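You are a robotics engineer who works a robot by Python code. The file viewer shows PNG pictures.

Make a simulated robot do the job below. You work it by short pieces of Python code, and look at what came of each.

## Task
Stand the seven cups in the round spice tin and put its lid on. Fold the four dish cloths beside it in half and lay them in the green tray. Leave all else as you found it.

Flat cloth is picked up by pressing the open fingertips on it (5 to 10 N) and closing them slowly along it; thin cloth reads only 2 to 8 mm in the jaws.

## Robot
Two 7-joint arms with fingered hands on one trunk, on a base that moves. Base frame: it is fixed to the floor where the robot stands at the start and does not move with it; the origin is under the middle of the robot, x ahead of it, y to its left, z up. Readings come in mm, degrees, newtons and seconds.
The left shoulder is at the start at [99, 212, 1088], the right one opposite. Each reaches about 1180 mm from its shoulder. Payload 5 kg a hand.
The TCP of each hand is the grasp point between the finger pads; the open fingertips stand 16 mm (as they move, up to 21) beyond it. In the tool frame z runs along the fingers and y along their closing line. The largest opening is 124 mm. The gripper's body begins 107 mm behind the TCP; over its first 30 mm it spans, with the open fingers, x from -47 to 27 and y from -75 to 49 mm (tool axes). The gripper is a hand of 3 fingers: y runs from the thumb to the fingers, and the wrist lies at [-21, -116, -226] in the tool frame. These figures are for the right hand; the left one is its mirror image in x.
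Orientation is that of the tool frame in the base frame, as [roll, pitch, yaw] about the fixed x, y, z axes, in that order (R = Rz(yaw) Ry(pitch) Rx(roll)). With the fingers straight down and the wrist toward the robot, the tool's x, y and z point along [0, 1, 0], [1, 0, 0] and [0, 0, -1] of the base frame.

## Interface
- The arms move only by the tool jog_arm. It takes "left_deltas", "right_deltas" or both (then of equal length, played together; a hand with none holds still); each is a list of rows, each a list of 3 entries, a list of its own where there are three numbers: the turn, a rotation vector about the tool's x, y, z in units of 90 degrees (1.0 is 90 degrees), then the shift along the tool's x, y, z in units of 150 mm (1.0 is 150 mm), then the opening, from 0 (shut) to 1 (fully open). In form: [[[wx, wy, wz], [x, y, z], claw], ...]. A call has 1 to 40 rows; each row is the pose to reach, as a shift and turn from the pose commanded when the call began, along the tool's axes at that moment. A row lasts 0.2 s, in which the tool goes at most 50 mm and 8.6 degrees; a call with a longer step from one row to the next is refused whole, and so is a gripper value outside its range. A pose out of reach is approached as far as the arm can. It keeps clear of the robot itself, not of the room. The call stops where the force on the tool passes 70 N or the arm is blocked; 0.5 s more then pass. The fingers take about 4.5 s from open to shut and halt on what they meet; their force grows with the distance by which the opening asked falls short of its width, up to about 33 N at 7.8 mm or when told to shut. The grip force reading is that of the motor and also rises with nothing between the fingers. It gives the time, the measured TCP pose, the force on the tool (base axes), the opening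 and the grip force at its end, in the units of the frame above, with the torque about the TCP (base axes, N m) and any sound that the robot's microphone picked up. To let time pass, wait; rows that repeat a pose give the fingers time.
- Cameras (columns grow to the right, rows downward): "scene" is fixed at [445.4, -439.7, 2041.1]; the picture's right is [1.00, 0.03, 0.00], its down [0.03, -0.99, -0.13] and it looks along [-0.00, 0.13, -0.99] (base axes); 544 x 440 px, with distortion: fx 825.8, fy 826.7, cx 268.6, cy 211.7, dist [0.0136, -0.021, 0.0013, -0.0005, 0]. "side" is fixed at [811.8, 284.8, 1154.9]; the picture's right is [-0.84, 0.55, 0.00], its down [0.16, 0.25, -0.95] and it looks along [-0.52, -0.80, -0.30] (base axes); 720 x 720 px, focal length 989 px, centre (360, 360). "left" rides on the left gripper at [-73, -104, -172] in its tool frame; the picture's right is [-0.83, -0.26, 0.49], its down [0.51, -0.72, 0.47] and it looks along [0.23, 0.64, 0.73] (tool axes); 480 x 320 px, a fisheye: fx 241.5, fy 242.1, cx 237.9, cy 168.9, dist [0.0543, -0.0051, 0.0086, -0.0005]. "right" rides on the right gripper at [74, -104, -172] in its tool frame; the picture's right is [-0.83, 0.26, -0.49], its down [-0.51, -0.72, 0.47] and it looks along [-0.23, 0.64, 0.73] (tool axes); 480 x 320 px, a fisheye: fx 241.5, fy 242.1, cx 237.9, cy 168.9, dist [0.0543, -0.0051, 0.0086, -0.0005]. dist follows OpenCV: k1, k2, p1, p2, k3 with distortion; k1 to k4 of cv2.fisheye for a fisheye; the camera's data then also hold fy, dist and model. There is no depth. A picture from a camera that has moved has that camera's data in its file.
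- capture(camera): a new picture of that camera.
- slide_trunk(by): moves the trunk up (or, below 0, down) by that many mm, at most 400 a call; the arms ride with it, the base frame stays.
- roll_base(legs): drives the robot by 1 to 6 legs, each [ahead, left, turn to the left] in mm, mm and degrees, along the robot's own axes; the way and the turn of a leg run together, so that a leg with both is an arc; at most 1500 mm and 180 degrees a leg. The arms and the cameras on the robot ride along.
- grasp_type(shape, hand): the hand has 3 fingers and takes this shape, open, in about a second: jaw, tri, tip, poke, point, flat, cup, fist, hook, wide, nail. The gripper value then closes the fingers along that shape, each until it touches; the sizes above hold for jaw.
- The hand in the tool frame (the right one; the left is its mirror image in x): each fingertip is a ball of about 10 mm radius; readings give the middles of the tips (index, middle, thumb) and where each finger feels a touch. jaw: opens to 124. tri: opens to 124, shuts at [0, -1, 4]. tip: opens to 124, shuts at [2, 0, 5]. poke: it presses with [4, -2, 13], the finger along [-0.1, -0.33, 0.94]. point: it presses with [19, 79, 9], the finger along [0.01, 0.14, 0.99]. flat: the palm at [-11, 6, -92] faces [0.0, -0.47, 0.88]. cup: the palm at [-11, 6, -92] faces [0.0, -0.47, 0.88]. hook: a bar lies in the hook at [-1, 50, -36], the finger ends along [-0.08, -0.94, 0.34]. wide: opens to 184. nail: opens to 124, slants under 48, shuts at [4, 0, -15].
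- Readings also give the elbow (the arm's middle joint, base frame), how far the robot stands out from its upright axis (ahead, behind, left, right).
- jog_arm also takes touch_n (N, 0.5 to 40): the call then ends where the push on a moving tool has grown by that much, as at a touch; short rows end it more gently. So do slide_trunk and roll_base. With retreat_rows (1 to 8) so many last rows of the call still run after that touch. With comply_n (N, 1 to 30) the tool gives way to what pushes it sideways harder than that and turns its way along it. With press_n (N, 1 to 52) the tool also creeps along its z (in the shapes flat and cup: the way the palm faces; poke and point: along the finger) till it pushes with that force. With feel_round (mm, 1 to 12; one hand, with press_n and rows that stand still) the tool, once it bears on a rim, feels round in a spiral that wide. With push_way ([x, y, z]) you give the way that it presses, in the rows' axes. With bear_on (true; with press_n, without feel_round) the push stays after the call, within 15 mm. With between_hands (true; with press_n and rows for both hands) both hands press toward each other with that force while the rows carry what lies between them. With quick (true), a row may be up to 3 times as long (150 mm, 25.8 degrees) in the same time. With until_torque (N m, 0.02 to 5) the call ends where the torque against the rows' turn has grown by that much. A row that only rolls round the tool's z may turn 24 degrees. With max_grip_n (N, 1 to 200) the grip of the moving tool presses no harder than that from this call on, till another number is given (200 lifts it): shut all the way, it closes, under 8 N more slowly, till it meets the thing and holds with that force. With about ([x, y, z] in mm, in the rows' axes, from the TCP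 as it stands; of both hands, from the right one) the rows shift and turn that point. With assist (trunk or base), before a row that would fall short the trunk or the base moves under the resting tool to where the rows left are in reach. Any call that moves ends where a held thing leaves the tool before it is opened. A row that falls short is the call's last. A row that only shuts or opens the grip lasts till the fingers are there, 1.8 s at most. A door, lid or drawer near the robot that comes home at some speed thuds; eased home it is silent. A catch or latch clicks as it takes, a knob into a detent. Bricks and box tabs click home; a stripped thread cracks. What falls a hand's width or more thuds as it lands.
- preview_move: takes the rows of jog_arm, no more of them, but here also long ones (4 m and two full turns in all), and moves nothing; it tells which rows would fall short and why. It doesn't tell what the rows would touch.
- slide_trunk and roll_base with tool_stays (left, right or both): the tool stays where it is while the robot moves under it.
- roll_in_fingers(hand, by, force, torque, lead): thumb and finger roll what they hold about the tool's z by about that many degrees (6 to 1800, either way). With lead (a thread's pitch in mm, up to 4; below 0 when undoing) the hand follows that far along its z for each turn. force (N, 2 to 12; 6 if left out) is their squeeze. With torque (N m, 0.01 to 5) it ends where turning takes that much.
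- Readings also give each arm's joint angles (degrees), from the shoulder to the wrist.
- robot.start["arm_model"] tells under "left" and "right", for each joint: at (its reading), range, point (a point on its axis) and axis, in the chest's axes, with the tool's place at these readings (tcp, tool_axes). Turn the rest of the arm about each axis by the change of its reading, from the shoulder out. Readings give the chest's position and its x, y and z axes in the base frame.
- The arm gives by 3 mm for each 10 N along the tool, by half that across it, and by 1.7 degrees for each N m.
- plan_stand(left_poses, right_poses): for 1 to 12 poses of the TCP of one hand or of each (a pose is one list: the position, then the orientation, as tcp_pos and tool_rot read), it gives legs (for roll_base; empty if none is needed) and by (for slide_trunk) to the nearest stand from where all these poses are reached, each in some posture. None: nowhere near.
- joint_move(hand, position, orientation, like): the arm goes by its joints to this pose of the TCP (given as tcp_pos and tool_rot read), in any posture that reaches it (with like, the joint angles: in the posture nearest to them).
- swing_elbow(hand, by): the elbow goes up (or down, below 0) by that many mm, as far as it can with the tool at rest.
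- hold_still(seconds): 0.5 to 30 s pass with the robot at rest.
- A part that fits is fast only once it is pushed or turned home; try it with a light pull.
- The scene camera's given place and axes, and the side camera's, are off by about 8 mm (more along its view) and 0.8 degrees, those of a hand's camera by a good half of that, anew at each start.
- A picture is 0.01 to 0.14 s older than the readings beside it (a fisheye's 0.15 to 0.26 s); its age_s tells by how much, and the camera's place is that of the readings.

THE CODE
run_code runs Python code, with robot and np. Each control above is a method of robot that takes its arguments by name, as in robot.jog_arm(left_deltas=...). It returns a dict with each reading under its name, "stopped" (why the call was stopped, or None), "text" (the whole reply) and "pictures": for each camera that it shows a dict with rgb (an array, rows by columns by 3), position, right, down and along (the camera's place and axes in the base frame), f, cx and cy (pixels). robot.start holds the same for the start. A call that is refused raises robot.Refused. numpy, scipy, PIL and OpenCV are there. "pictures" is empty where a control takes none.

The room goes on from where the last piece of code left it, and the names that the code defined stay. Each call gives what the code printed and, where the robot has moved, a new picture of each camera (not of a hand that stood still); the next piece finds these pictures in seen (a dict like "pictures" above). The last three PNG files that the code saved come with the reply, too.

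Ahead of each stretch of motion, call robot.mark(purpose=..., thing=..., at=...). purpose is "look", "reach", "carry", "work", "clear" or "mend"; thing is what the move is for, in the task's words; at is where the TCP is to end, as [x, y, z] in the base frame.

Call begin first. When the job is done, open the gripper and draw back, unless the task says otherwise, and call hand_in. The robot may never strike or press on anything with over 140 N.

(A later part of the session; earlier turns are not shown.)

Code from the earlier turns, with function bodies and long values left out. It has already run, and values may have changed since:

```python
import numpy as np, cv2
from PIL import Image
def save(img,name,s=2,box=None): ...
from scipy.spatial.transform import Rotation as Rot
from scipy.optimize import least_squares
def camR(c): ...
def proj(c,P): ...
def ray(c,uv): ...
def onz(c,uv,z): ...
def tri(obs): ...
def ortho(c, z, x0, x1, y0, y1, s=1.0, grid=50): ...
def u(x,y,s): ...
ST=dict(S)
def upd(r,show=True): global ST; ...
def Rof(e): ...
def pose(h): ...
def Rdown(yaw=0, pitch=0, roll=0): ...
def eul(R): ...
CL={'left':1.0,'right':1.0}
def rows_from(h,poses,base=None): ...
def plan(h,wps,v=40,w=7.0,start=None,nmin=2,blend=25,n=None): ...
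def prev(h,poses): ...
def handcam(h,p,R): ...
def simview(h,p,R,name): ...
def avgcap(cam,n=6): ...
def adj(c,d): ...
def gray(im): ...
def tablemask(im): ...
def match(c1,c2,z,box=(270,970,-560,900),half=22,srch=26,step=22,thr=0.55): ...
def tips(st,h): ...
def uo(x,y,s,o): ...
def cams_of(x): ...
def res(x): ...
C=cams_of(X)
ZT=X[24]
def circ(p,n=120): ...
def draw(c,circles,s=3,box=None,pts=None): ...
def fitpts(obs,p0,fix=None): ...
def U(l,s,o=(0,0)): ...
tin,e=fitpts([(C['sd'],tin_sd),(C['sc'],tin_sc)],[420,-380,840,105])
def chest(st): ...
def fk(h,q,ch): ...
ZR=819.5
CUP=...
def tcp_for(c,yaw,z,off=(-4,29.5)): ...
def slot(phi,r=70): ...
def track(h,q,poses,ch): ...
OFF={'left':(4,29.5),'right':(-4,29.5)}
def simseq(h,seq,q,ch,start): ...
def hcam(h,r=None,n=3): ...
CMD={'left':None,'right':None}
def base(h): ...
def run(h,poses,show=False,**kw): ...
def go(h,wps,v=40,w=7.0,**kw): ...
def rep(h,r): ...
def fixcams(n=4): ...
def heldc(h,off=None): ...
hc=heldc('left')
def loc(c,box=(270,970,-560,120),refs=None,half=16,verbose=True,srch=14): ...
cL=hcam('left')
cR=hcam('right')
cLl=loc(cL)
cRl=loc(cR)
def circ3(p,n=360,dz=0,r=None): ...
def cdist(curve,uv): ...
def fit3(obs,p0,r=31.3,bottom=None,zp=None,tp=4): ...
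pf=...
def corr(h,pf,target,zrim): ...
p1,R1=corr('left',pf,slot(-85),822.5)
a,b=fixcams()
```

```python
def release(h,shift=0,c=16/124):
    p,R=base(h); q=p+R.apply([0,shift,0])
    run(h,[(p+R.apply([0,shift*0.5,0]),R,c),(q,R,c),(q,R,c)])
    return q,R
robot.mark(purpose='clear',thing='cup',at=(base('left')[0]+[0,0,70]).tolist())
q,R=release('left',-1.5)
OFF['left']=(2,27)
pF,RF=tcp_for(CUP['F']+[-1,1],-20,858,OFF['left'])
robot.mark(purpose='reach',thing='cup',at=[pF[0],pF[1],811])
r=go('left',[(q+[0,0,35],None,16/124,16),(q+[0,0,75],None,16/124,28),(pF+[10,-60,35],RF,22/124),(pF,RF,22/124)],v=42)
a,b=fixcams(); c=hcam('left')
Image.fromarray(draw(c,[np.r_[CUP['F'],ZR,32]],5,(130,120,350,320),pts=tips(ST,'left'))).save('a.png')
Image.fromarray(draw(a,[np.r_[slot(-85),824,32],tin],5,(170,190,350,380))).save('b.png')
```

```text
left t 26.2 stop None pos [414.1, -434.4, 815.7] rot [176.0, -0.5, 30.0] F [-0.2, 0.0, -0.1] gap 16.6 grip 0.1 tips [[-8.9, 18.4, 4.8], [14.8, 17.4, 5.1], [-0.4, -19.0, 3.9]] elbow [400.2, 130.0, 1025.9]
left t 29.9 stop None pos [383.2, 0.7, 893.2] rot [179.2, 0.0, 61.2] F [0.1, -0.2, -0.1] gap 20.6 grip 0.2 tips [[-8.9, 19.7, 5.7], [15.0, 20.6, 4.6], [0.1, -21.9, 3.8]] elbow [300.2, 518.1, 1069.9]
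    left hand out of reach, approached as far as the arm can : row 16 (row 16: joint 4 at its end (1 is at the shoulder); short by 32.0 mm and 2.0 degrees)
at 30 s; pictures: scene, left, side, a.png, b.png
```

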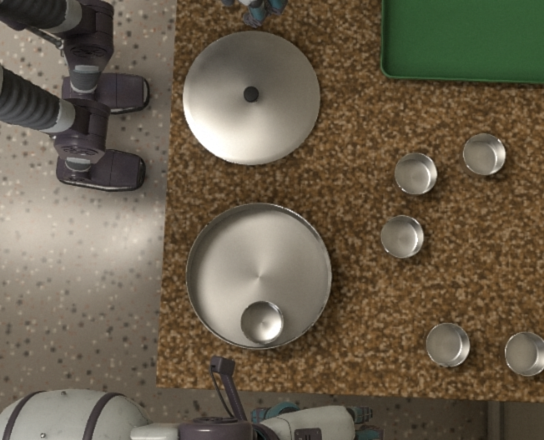

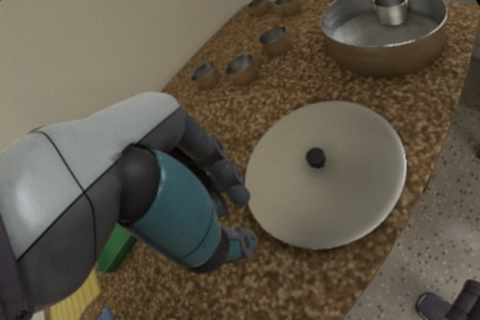

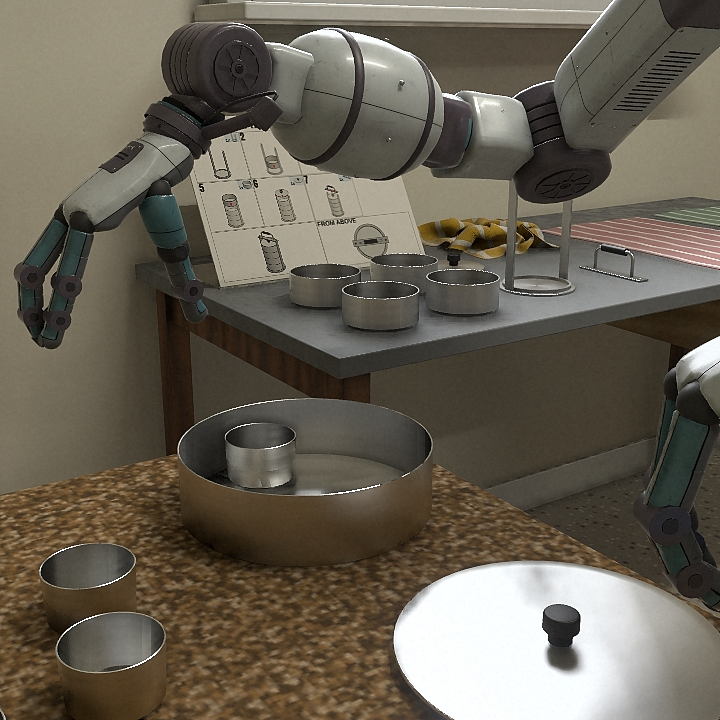

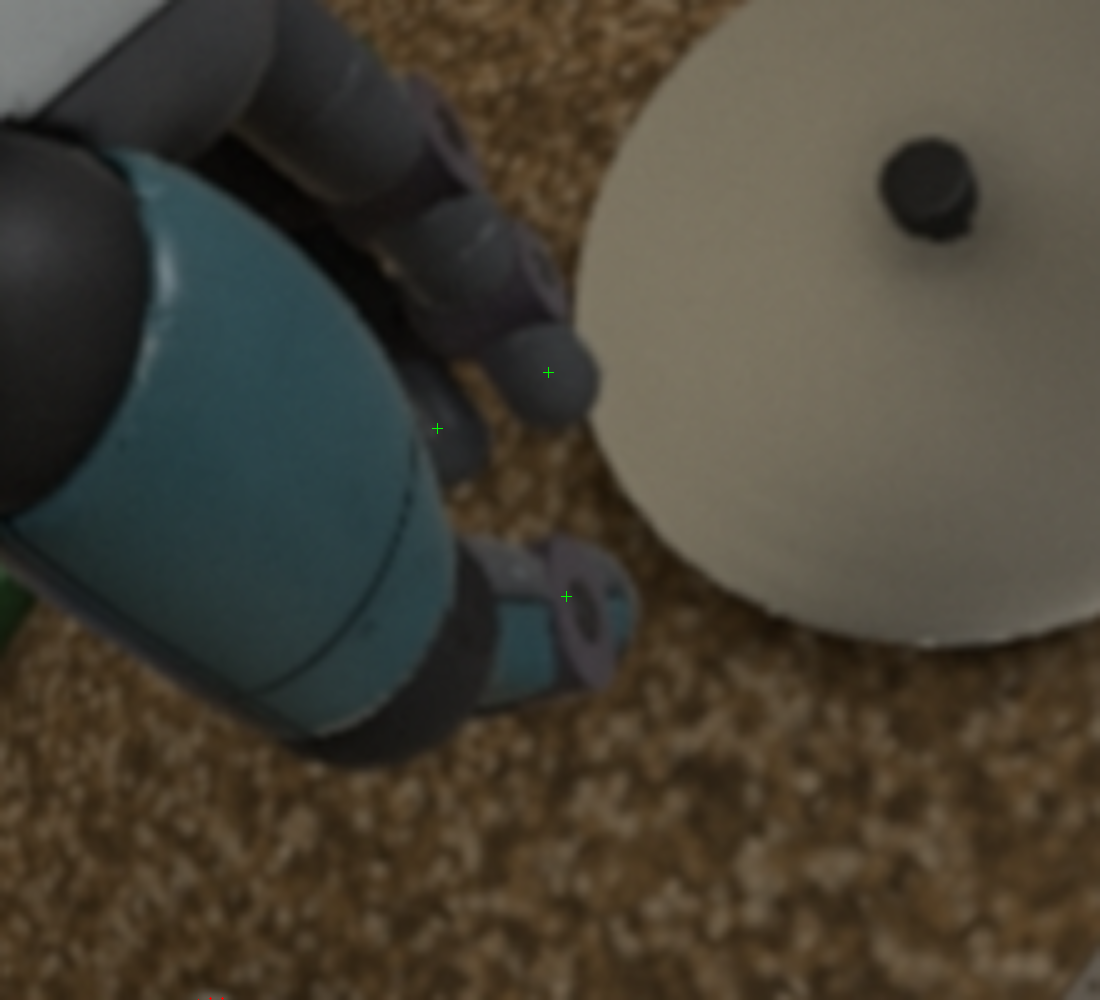

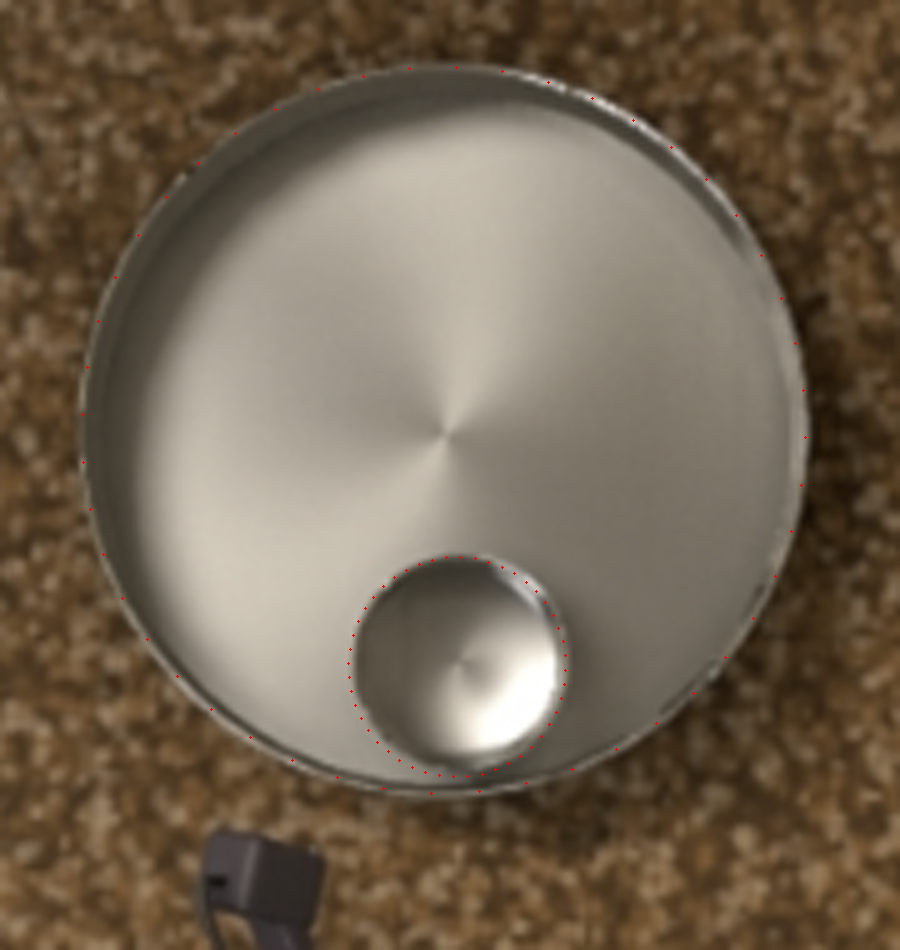

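```python
print(ST['left_joint angles'],ST['chest position'],ST['trunk travel left (down, up)'])
q=np.array(ST['left_joint angles']); ch=chest(ST)
for a4 in (120,130,135,140,144):
    q[3]=a4; P,Rm,pts,axs=fk('left',q,ch); print(a4,np.linalg.norm(pts[5]-pts[1]))
sh=pts[1]; print(sh)
def wd(h,p,R,sh=None):
    if sh is None: sh=fk(h,ST[h+'_joint angles'],chest(ST))[2][1]
    return np.linalg.norm(p+R.apply([21 if h=='left' else -21,-116,-226])-sh)
print('now',wd('left',*pose('left')))
for yaw in (0,-20,-45,-70,-90):
    print(yaw,[round(wd('left',*tcp_for(CUP['F'],yaw,z,OFF['left']))) for z in (811,850,880)],[round(wd('left',*tcp_for([x,0],yaw,870,OFF['left']))) for x in (400,450,500)])
```

```text
[61.1, 44.0, -85.2, 143.9, 14.0, -83.1, 65.4] [21.2, -0.8, 1338.0] [-517.0, 47.0]
120 523.2140575768271
130 455.17125973342206
135 419.8498816698255
140 383.7589364479267
144 354.3843147865282
[  40.3  210.9 1332.4]
now 354.9517673869236
0 [361, 329, 307] [374, 405, 439]
-20 [371, 341, 319] [361, 395, 432]
-45 [403, 376, 356] [373, 411, 451]
-70 [448, 423, 406] [411, 452, 494]
-90 [485, 462, 447] [452, 494, 538]
at 30 s; pictures: none, as the robot has not moved
```

```python
def go(h,wps,v=40,w=7.0,check=True,**kw):
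    ps=plan(h,wps,v,w,start=(*base(h),CL[h]))
    if check:
        t=robot.preview_move(**{h+'_deltas':rows_from(h,ps[:40],base(h))})['text']
        if 'every row is in reach' not in t: raise RuntimeError(t)
    while len(ps)>40:
        run(h,ps[:40],**kw); ps=ps[40:]
    return run(h,ps,**kw)
pF,RF=tcp_for(CUP['F']+[-1,1],-65,858,OFF['left'])
r=go('left',[([405,70,872],Rdown(-48),22/124),(pF,RF,22/124)],v=36)
c=hcam('left')
Image.fromarray(draw(c,[np.r_[CUP['F']+[-1,1],ZR,32]],5,(130,120,350,320),pts=tips(ST,'left'))).save('a.png')
```

```text
left t 31.9 stop None pos [376.4, 204.1, 858.6] rot [180.0, -0.3, 24.9] F [-0.3, -0.1, -0.1] gap 20.7 grip 0.0 tips [[-8.9, 19.7, 5.7], [15.0, 20.6, 4.6], [0.1, -21.9, 3.8]] elbow [147.0, 673.0, 1257.0]
at 32 s; pictures: scene, left, side, a.png
```

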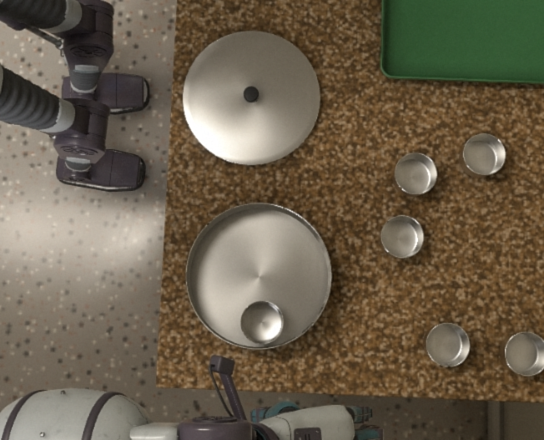

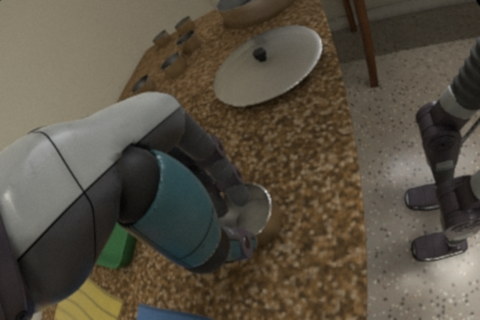

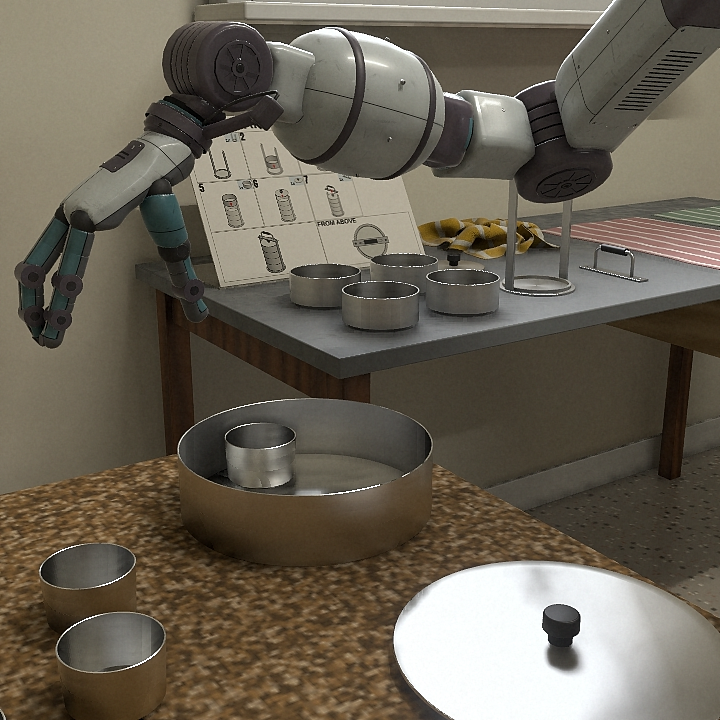

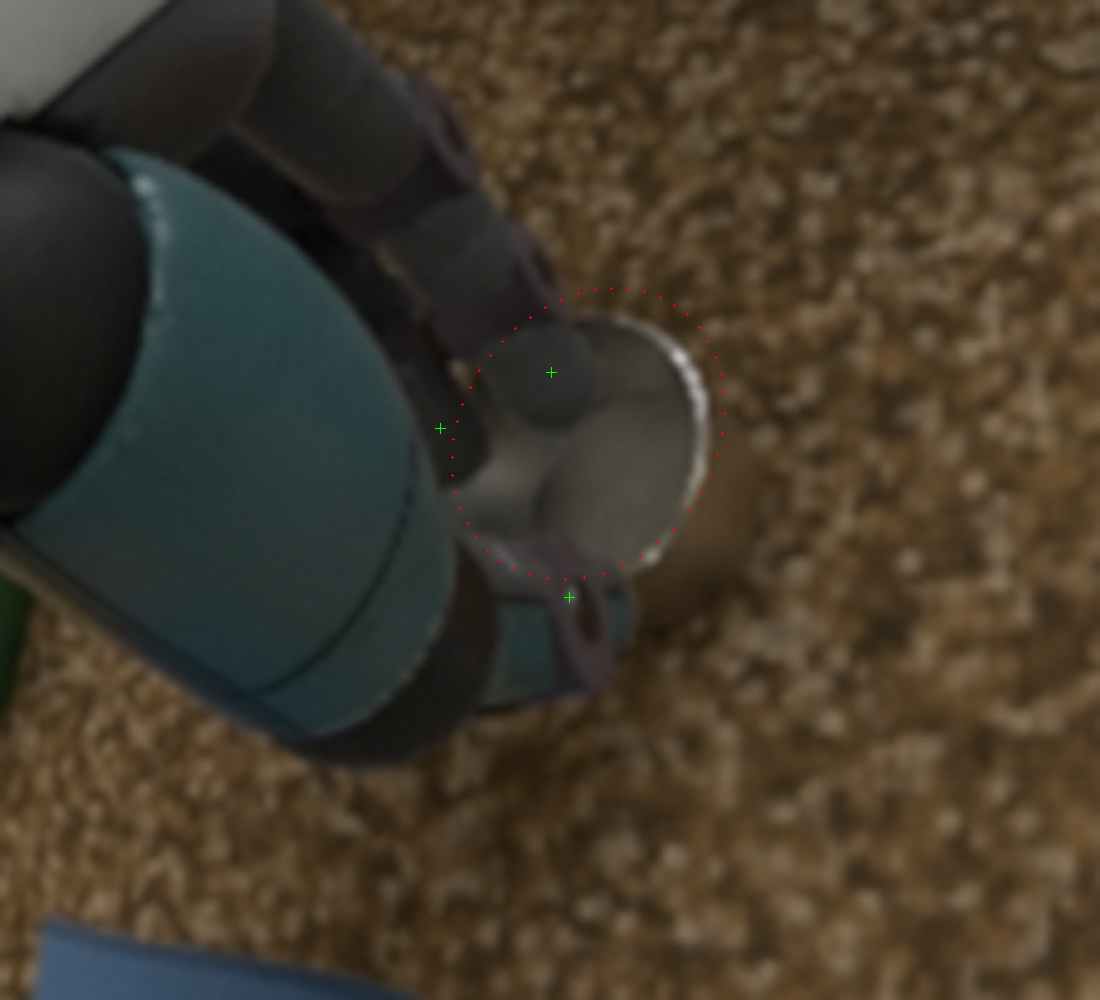

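```python
cF,e=fitpts([(c,U([(600,318),(640,325),(680,355),(702,410),(697,480),(675,530),(650,557)],5,(130,120)))],[389,180,ZR,31.3],{2:ZR,3:31.3}); print(cF,e)
assert np.linalg.norm(cF[:2]-CUP['F'])<12
pF,RF=tcp_for(cF[:2],-65,811,(2.5,27.5))
r=go('left',[(pF+[0,0,32],RF,22/124),(pF,RF,22/124)],v=14,touch_n=5)
assert not r['stopped']
r=run('left',[(pF,RF,0.0)]*2,max_grip_n=15)
r['left_finger_gap']
if r['left_grasp_force']<8: r=run('left',[(pF,RF,0.0)])
assert r['left_grasp_force']>8
pS,RS=tcp_for(slot(-141.5)+[3.5,-1.8],-92,882,(0,24))
robot.mark(purpose='carry',thing='cup',at=[pS[0],pS[1],816])
r=go('left',[(pF+[0,0,25],None,0,16),(pF+[30,-60,70],Rdown(-72),0),(pS+[10,120,10],Rdown(-88),0),(pS,RS,0)],v=42)
a,b=fixcams(); hc=heldc('left',(0,24))+[-3.5,1.8,-2,0]; print(hc)
cLl=loc(hcam('left')); cRl=loc(hcam('right'))
Image.fromarray(draw(b,[hc,tin],5,(170,270,450,480))).save('a.png')
Image.fromarray(draw(cLl,[hc,tin],5,(140,130,380,320))).save('b.png')
Image.fromarray(draw(cRl,[hc,tin],5,(0,100,240,320))).save('c.png')
```

```text
[392.2 185.6 819.5  31.3] 0.17894211422410047
left t 34.5 stop None pos [378.7, 210.2, 811.3] rot [-179.8, -0.3, 25.0] F [0.2, 0.0, 0.0] gap 20.7 grip 0.2 tips [[-8.9, 19.7, 5.7], [15.0, 20.6, 4.6], [0.1, -21.9, 3.8]] elbow [158.9, 668.1, 1240.9]
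left t 36.0 stop None pos [378.6, 210.2, 811.4] rot [-179.9, -0.3, 25.0] F [0.3, -0.1, 0.7] gap 3.1 grip 15.1 tips [[-8.6, 7.8, 4.7], [15.6, 11.3, 3.2], [0.3, -11.4, 2.7]] elbow [158.1, 667.9, 1241.1]
    left_mean force : [0.15, 0.0, 0.46]
    left_touch : [[-12.6, 2.7, 5.7], [21.4, 6.0, 6.4], [-0.1, -4.0, 3.1]]
    right_mean force : [-0.04, 0.15, 0.0]
left t 40.3 stop None pos [366.7, -407.1, 881.3] rot [-179.9, 0.0, -2.3] F [0.0, -0.2, -0.3] gap 2.9 grip 15.3 tips [[-8.6, 7.8, 4.7], [15.6, 11.3, 3.2], [0.3, -11.4, 2.7]] elbow [446.2, 145.9, 1085.9]
    left_touch : [[-12.2, 3.6, 4.7], [21.2, 6.3, 5.6], [-0.4, -4.7, 2.5]]
[ 362.2 -429.3  887.8   32. ]
loc n 67 dpos [-4.4  1.2 -1. ] drot [0.05, -0.2, 0.02] rms 0.06
loc n 84 dpos [-0.1 -0.3  0. ] drot [0.05, -0.01, -0.01] rms 0.06
loc n 370 dpos [ 0.4  0.  -1.3] drot [0.08, -0.06, 0.27] rms 0.08
loc n 369 dpos [-0.   0.1  0.1] drot [0.01, -0.01, 0.0] rms 0.08
at 40 s; pictures: scene, left, side, a.png, b.png, c.png
```

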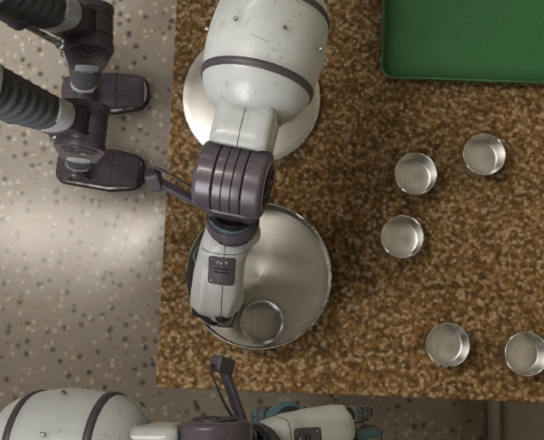

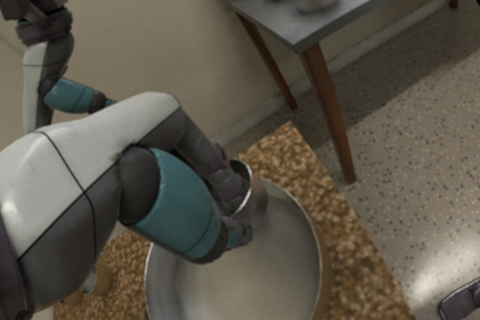

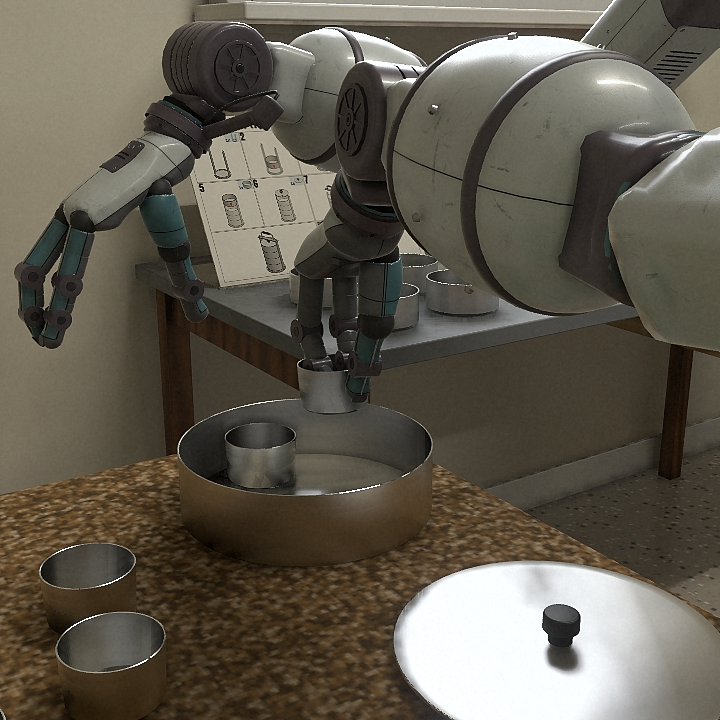

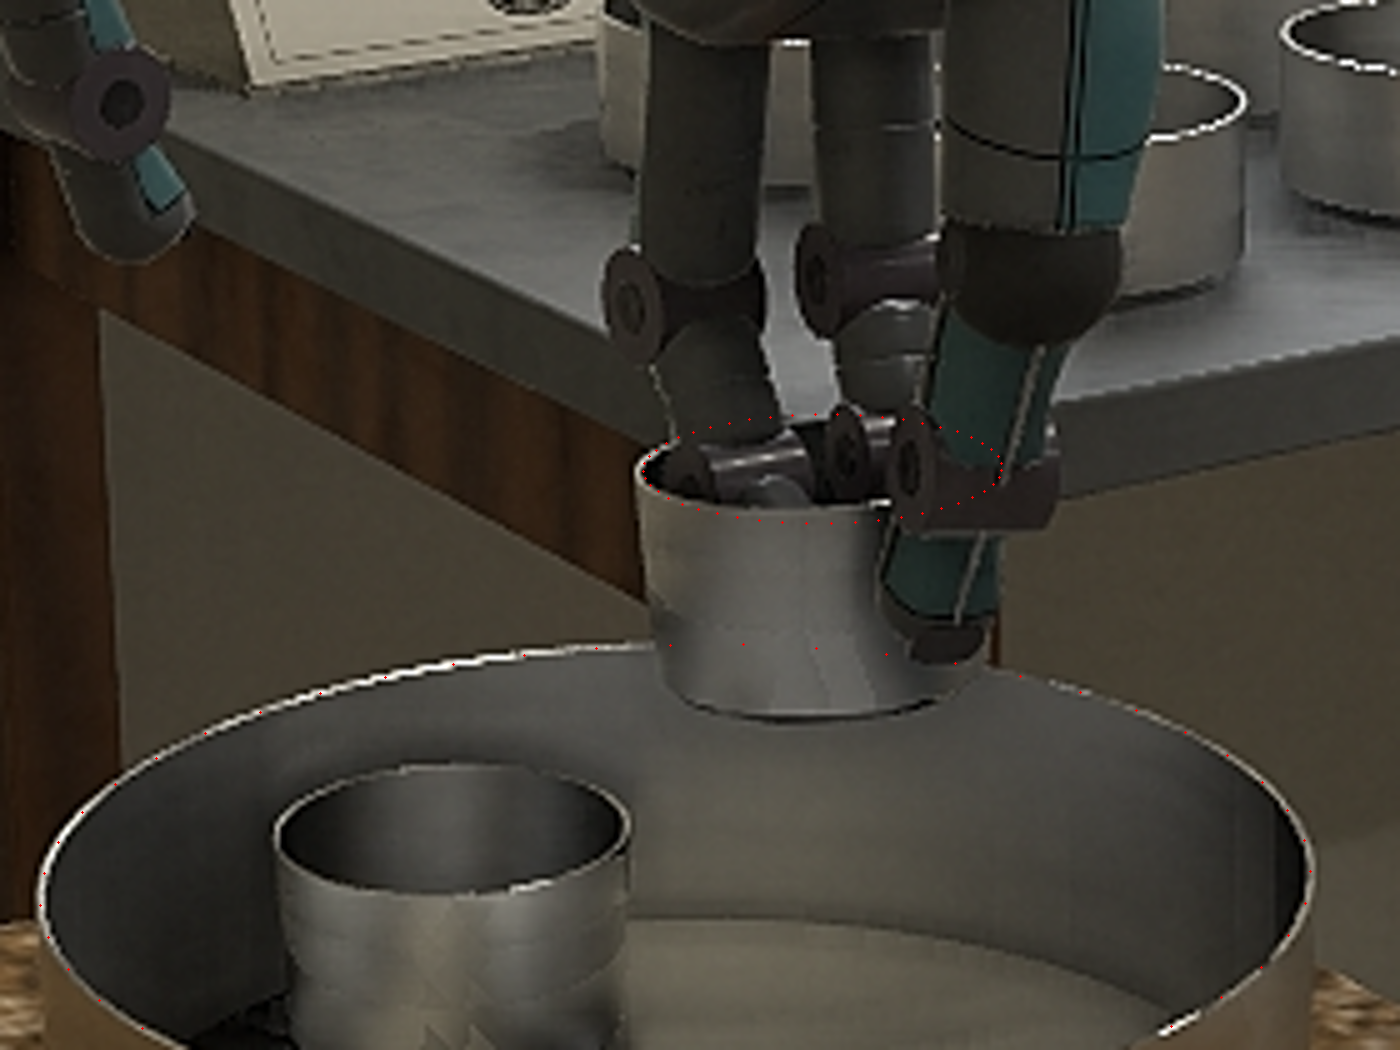

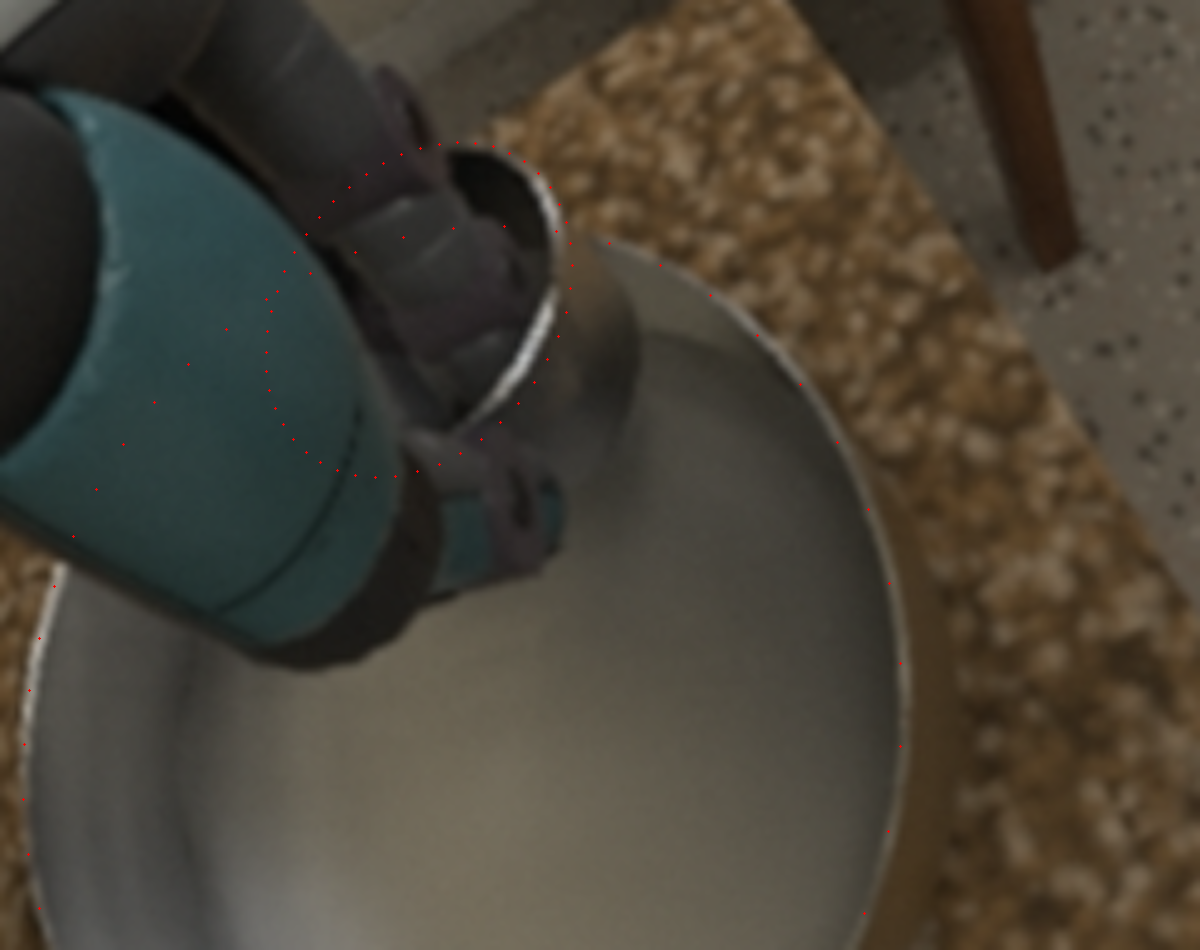

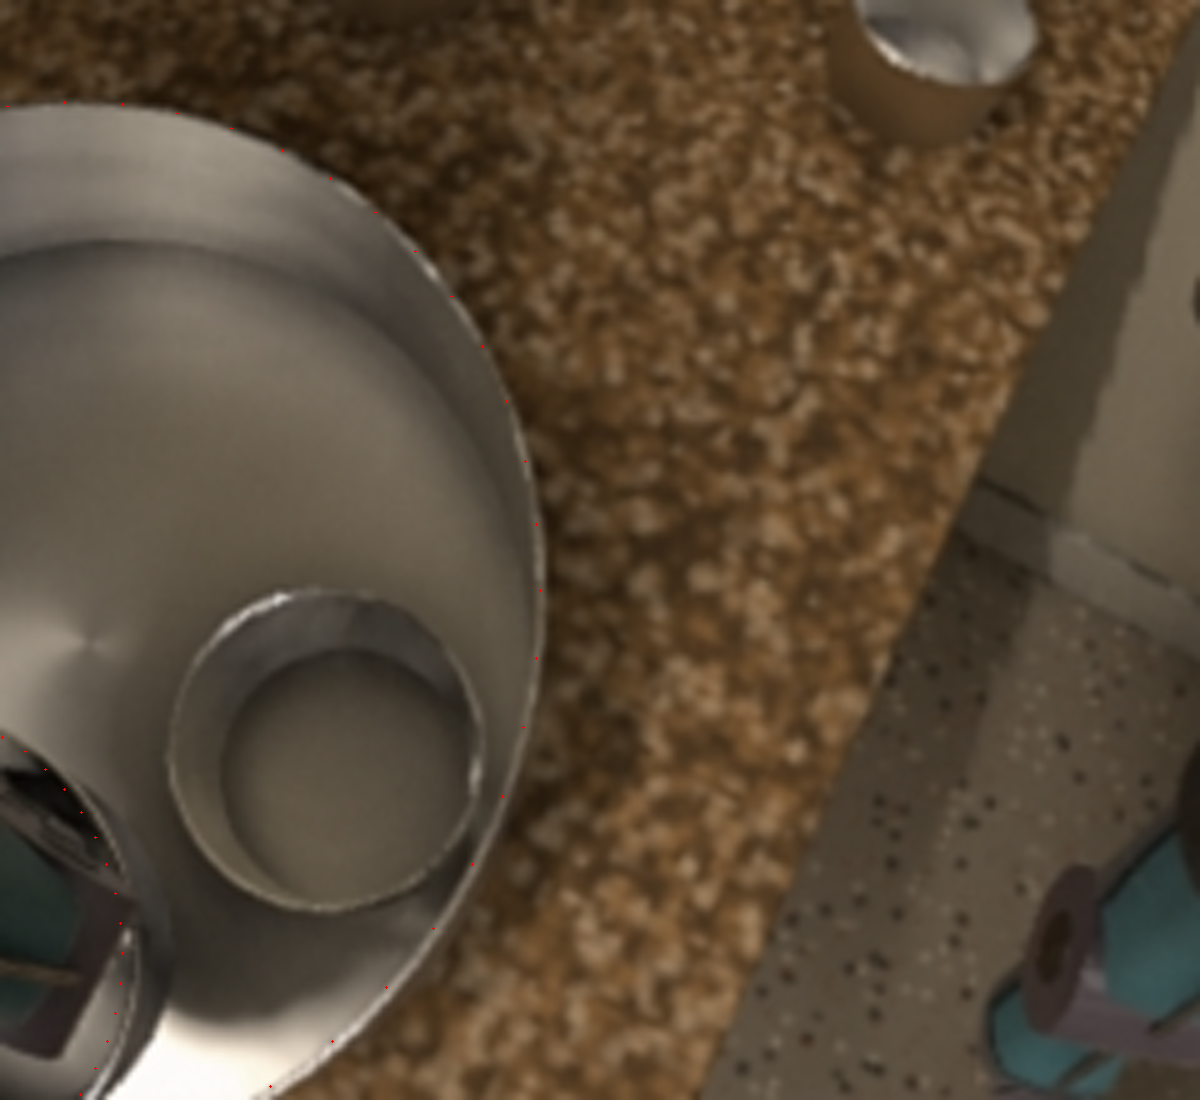

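```python
c1=fit3([(b,U([(276,832),(310,792),(380,770),(460,763),(540,771),(605,795),(629,826),(600,866),(530,888),(440,896),(350,886),(295,861)],5,(170,270))),
 (cRl,U([(170,760),(195,665),(280,598),(380,600),(455,670),(482,760),(440,865),(330,911),(225,872)],5,(0,100)))],np.r_[slot(-85),824],tp=0.1)
pf=fit3([(cLl,U([(452,145),(500,152),(537,185),(557,240),(549,305),(515,372),(470,420)],5,(140,130))),
 (cRl,U([(8,737),(60,775),(105,830),(127,885),(132,945),(128,1010),(100,1092)],5,(0,100))),
 (b,U([(639,470),(660,447),(660,490),(720,505),(800,508),(880,503),(810,419)],5,(170,270)))],hc)
print('tool frame',pose('left')[1].inv().apply(pf[:3]-pose('left')[0]))
d=c1[:2]-tin[:2]; print(np.hypot(*d),np.degrees(np.arctan2(d[1],d[0])), slot(-141.5), np.linalg.norm(slot(-141.5)-c1[:2]))
```

```text
rim [ 425.1 -455.2  824.    -0.    -0.    31.3] bottom [ 425.1 -455.2  784.5] rms 0.85
rim [ 363.4 -431.4  888.1    3.    -0.9   31.3] bottom [ 364.  -429.4  848.6] rms 0.73
tool frame [-2.3 24.4 -6.8]
69.01043080660409 -84.71983959843577 [ 363.9 -430.1] 66.10128728990105
at 40 s; pictures: none, as the robot has not moved
```

```python
p1,R1=corr('left',pf,slot(-141.5,69.6),824)
print(p1,eul(R1))
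r=go('left',[(p1+[0,0,58],R1,0),(p1+[0,0,-4],R1,0)],v=8,touch_n=3)
a,b=fixcams()
Image.fromarray(draw(b,[np.r_[slot(-141.5,69.6),824,31.3],c1[[0,1,2,5]],tin],5,(170,330,450,540))).save('a.png')
```

```text
[ 369.  -406.7  816.6] [177.00184282160004, 0.815475252992205, -2.021341207852924]
left t 43.9 stop stopped in row 11 (left hand): the force on the tool changed by as much as was asked; the commanded pose now lies on the row's line, as far along as the tool got pos [368.0, -406.1, 815.5] rot [177.2, 0.8, -2.3] F [-0.3, 0.0, 0.9] gap 3.0 grip 14.9 tips [[-8.6, 7.8, 4.7], [15.6, 11.3, 3.2], [0.3, -11.4, 2.7]] elbow [423.1, 162.0, 1047.9]
    left_touch : [[-12.4, 3.1, 4.7], [20.1, 5.7, 5.2], [0.4, -3.8, 2.6]]
    stopped in row 11 (left hand) : the force on the tool changed by as much as was asked; the commanded pose now lies on the row's line, as far along as the tool got
at 44 s; pictures: scene, left, side, a.png
```

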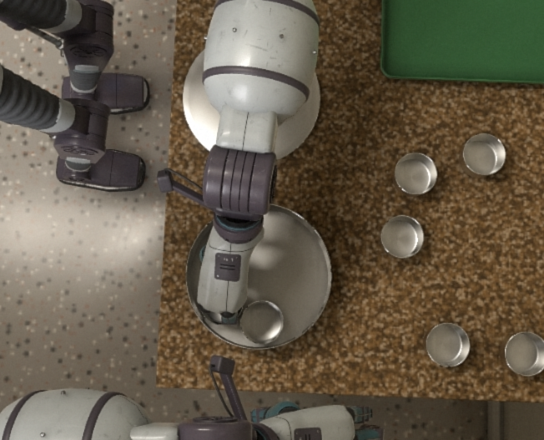

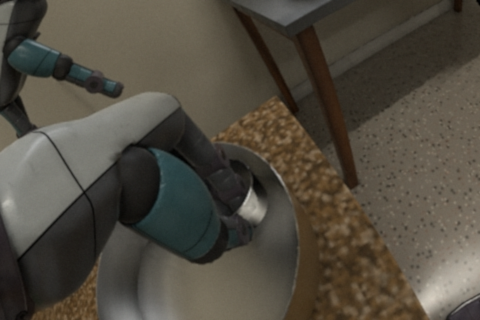

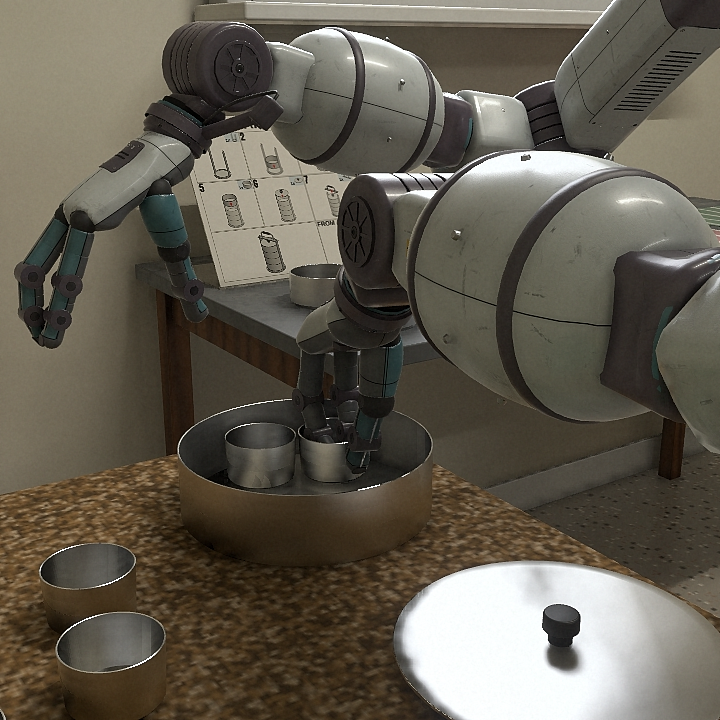

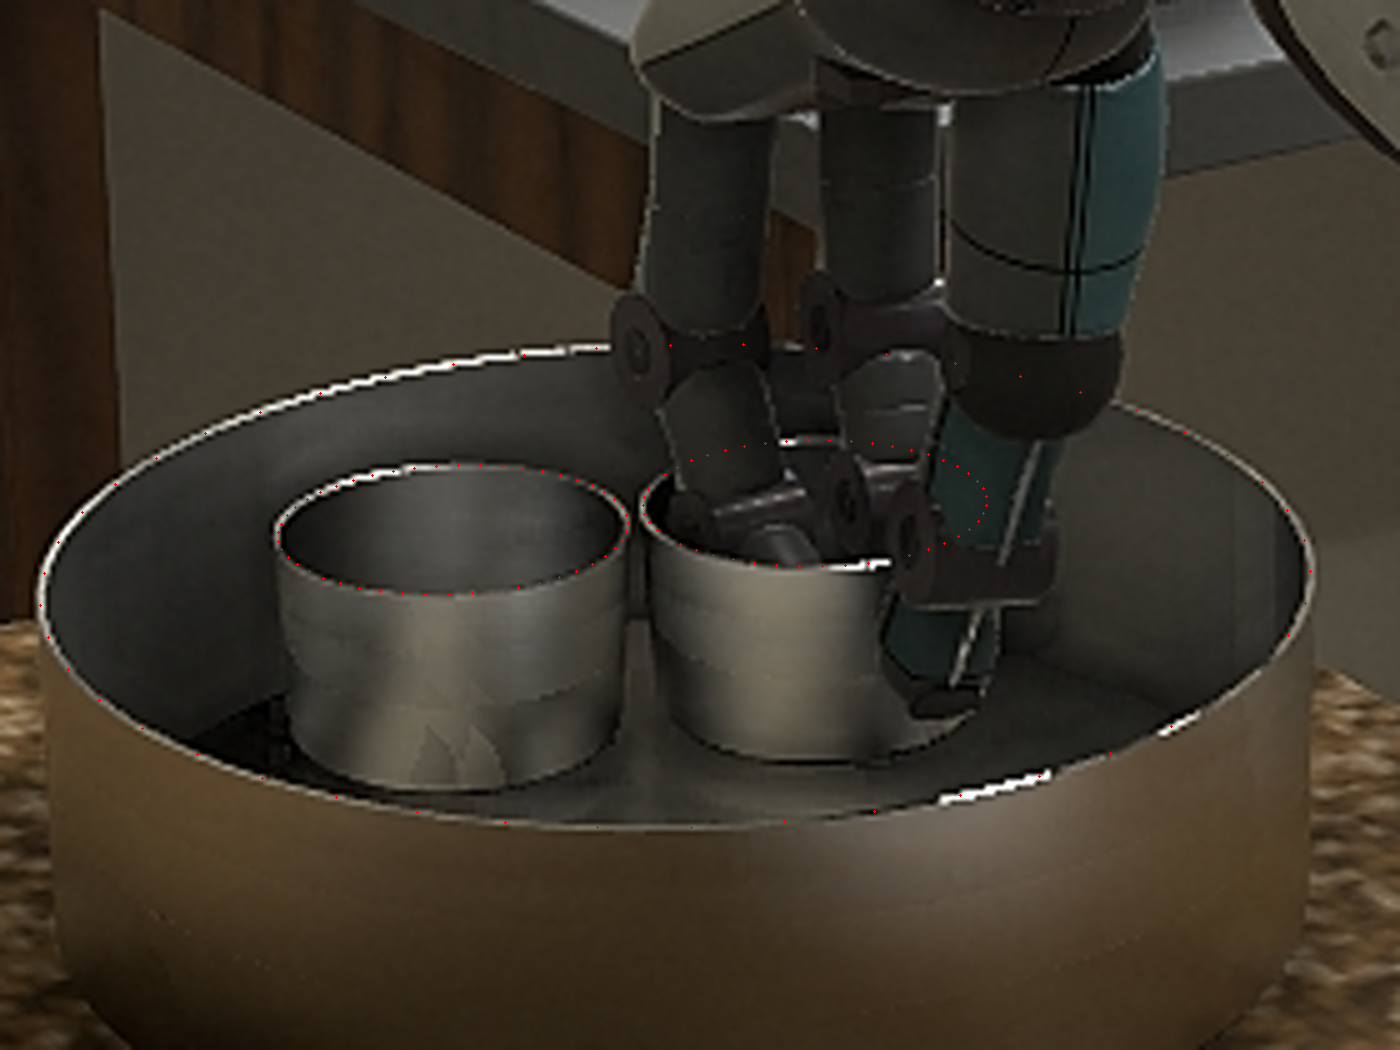

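```python
def run2(pl,pr,check=True,**kw):
    n=max(len(pl),len(pr)); pl=pl+[pl[-1]]*(n-len(pl)); pr=pr+[pr[-1]]*(n-len(pr))
    d=dict(left_deltas=rows_from('left',pl,base('left')),right_deltas=rows_from('right',pr,base('right')))
    if check:
        t=robot.preview_move(**d)['text']
        if 'every row is in reach' not in t: raise RuntimeError(t)
    r=robot.jog_arm(**d,**kw); upd(r,False)
    for h,ps in(('left',pl),('right',pr)):
        CL[h]=ps[-1][2]; CMD[h]=None if (r['stopped'] or 'press_n' in kw or 'comply_n' in kw) else (np.array(ps[-1][0],float),ps[-1][1])
    rep('left',r); print('right pos',r['right_tcp_pos'],'rot',r['right_tool_rot'],'F',r['right_contact_force'],'gap',r['right_finger_gap'],'grip',r['right_grasp_force'],'tips',r['right_fingertips'],'elbow',r['right_elbow'])
    return r
def pl_(h,wps,v=40,w=7.0,n=None): return plan(h,wps,v,w,start=(*base(h),CL[h]),n=n)
robot.mark(purpose='clear',thing='cup',at=[480,220,915])
q,R=release('left',-1.5)
r=go('left',[(q+[0,0,35],None,16/124,16),(q+[0,0,75],None,16/124,28),([480,220,915],Rdown(-55),22/124)],v=45)
OFF['right']=(-2.5,27.5)
pD,RD_=tcp_for(CUP['D'],0,858,OFF['right'])
robot.mark(purpose='reach',thing='cup',at=[pD[0],pD[1],811])
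r=go('right',[(pD+[-20,-10,30],RD_,22/124),(pD,RD_,22/124)],v=15)
c=hcam('right'); a,b=fixcams()
Image.fromarray(draw(c,[np.r_[CUP['D'],ZR,31.3],np.r_[CUP['E'],ZR,31.3]],5,(130,100,350,320),pts=tips(ST,'right'))).save('a.png')
cl_=loc(c)
```

```text
left t 45.5 stop None pos [368.0, -404.0, 815.5] rot [177.2, 0.9, -2.3] F [-0.2, 0.1, -0.1] gap 16.5 grip 0.0 tips [[-9.4, 17.2, 4.9], [14.9, 17.4, 4.8], [0.7, -19.1, 3.5]] elbow [423.0, 164.0, 1046.9]
left t 50.0 stop None pos [478.6, 220.9, 913.8] rot [179.6, 0.0, 35.1] F [0.0, 0.0, 0.1] gap 21.4 grip 0.1 tips [[-7.9, 20.1, 5.6], [15.0, 20.9, 4.9], [0.3, -22.5, 3.8]] elbow [166.1, 667.9, 1251.9]
right t 53.8 stop None pos [674.2, -476.0, 858.6] rot [179.9, -0.1, 90.0] F [0.1, -0.1, 0.3] gap 46.4 grip 0.1 tips [[7.9, 20.2, 5.4], [-14.6, 21.5, 5.3], [0.0, -49.7, 3.8]] elbow [125.9, -548.9, 1000.9]
loc n 258 dpos [ 0.3  0.8 -1.2] drot [0.24, -0.19, 0.52] rms 0.11
loc n 257 dpos [-0.1 -0.  -0.1] drot [-0.02, -0.01, -0.01] rms 0.08
at 54 s; pictures: scene, right, left, side, a.png
```

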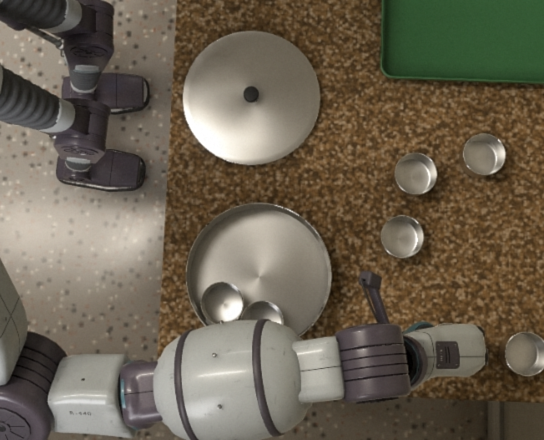

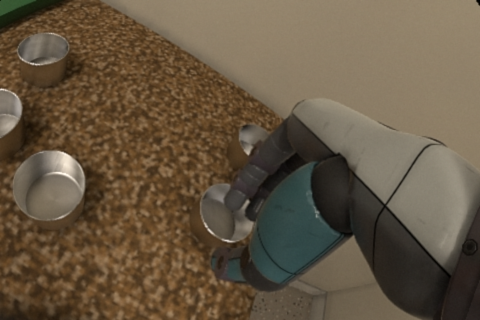

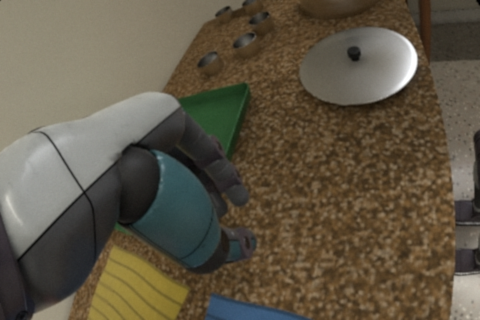

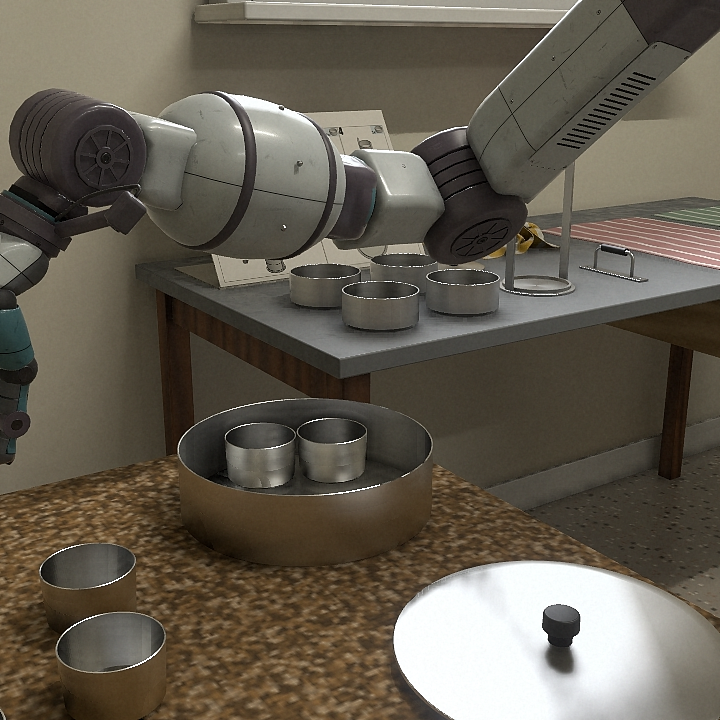

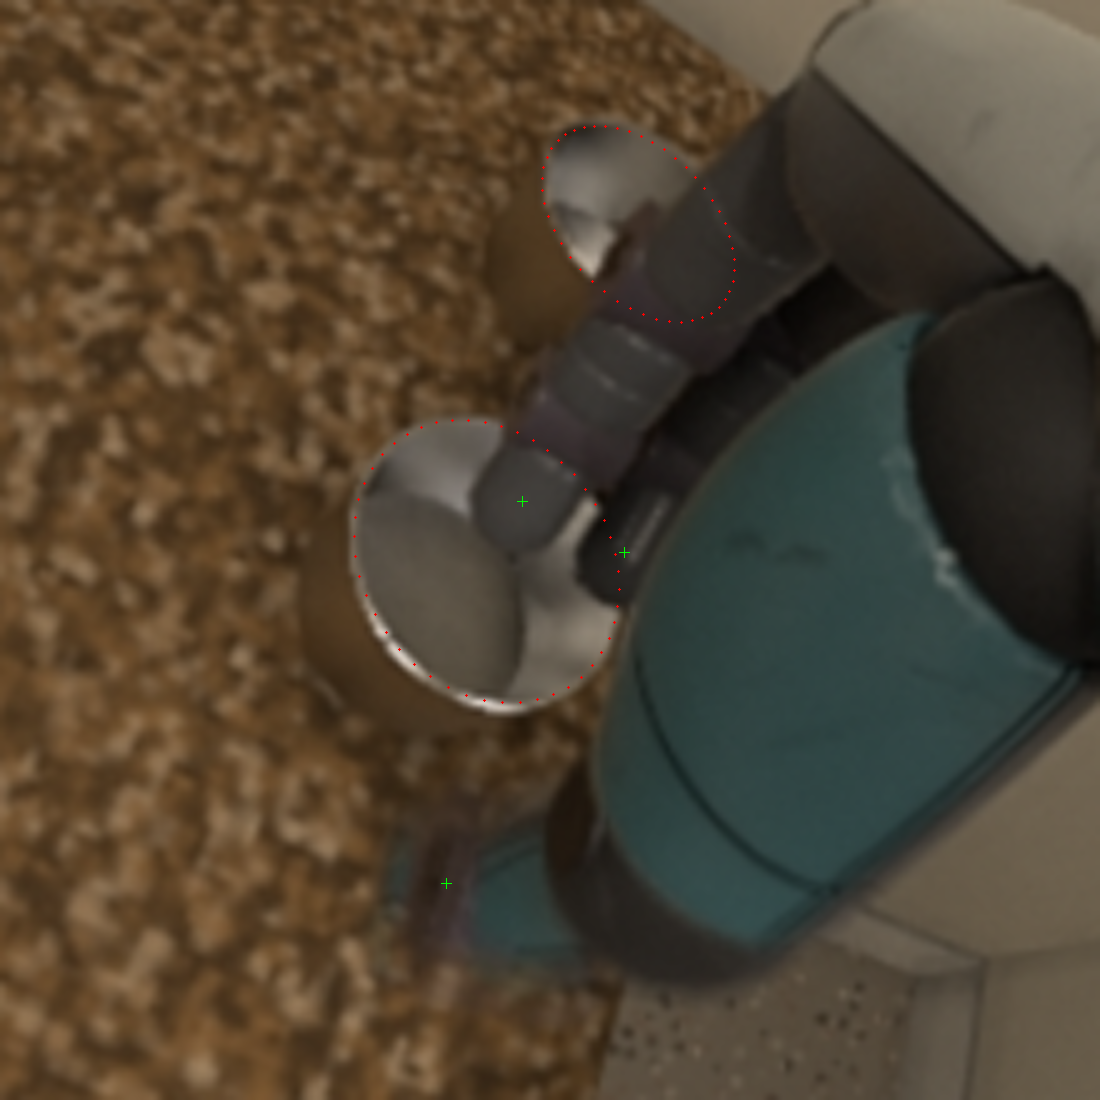

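```python
def pick(h,c,yaw,z=811):
    p,R=tcp_for(c,yaw,z,OFF[h])
    r=go(h,[(p,R,22/124)],v=14,touch_n=5)
    assert not r['stopped'] and r[h+'_finger_gap']<26
    r=run(h,[(p,R,0.0)]*2,max_grip_n=15)
    if r[h+'_grasp_force']<8: r=run(h,[(p,R,0.0)])
    assert r[h+'_grasp_force']>8
    return p,R
def carry(h,p,target,yaw,pitch=3):
    R=Rdown(yaw,pitch); pS=np.r_[target[:2],889]-R.apply([0,24.5,-7])
    robot.mark(purpose='carry',thing='cup',at=[pS[0],pS[1],816])
    d=pS-p; d[2]=0; d/=np.linalg.norm(d)
    r=go(h,[(p+[0,0,30],None,0,18),(p+d*25+[0,0,72],None,0,30),(pS,R,0)],v=34)
    a,b=fixcams(); hc=heldc(h,(0,24.5))+[0,0,-1.5,-0.7]; print(hc)
    c=loc(hcam(h))
    Image.fromarray(draw(b,[hc,tin],5,(170,300,450,510))).save('a.png')
    Image.fromarray(draw(c,[hc,tin],5,(100,130,340,320))).save('b.png')
    return a,b,c,hc
p,R=pick('right',CUP['D'],0)
a,b,c,hc=carry('right',p,slot(-28,69.6),0)
```

```text
right t 56.9 stop None pos [674.2, -475.7, 811.4] rot [179.9, -0.1, 90.0] F [-0.2, 0.2, 0.2] gap 23.2 grip 0.2 tips [[7.9, 20.2, 5.4], [-16.2, 19.5, 4.7], [0.3, -22.2, 3.5]] elbow [119.1, -536.9, 988.1]
right t 58.6 stop None pos [674.1, -475.7, 811.7] rot [179.8, -0.1, 89.9] F [-0.4, 0.0, 0.6] gap 4.8 grip 15.4 tips [[8.0, 8.9, 4.1], [-15.3, 7.1, 4.3], [0.4, -12.6, 2.8]] elbow [119.1, -536.9, 988.1]
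    left_mean force : [-0.08, 0.01, 0.13]
    right_mean force : [-0.03, 0.18, 0.32]
    right_touch : [[12.1, 2.8, 3.2], [-18.4, 0.7, 4.5], [0.1, -4.9, 2.3]]
right t 61.5 stop None pos [456.4, -419.0, 880.9] rot [177.0, 0.2, 90.2] F [0.1, -0.1, -0.5] gap 4.6 grip 15.2 tips [[8.8, 9.8, 4.3], [-13.8, 7.8, 3.7], [0.4, -12.6, 2.8]] elbow [-92.0, -549.1, 1018.1]
    right_touch : [[12.0, 2.7, 3.7], [-19.5, 2.3, 4.2], [0.5, -5.5, 2.2]]
[ 480.4 -418.9  889.2   31.3]
loc n 410 dpos [-0.4  1.7 -1.4] drot [-0.1, -0.02, 0.33] rms 0.09
loc n 391 dpos [-0.   0.2  0. ] drot [0.01, -0.02, 0.0] rms 0.09
at 61 s; pictures: scene, right, side, a.png, b.png
```

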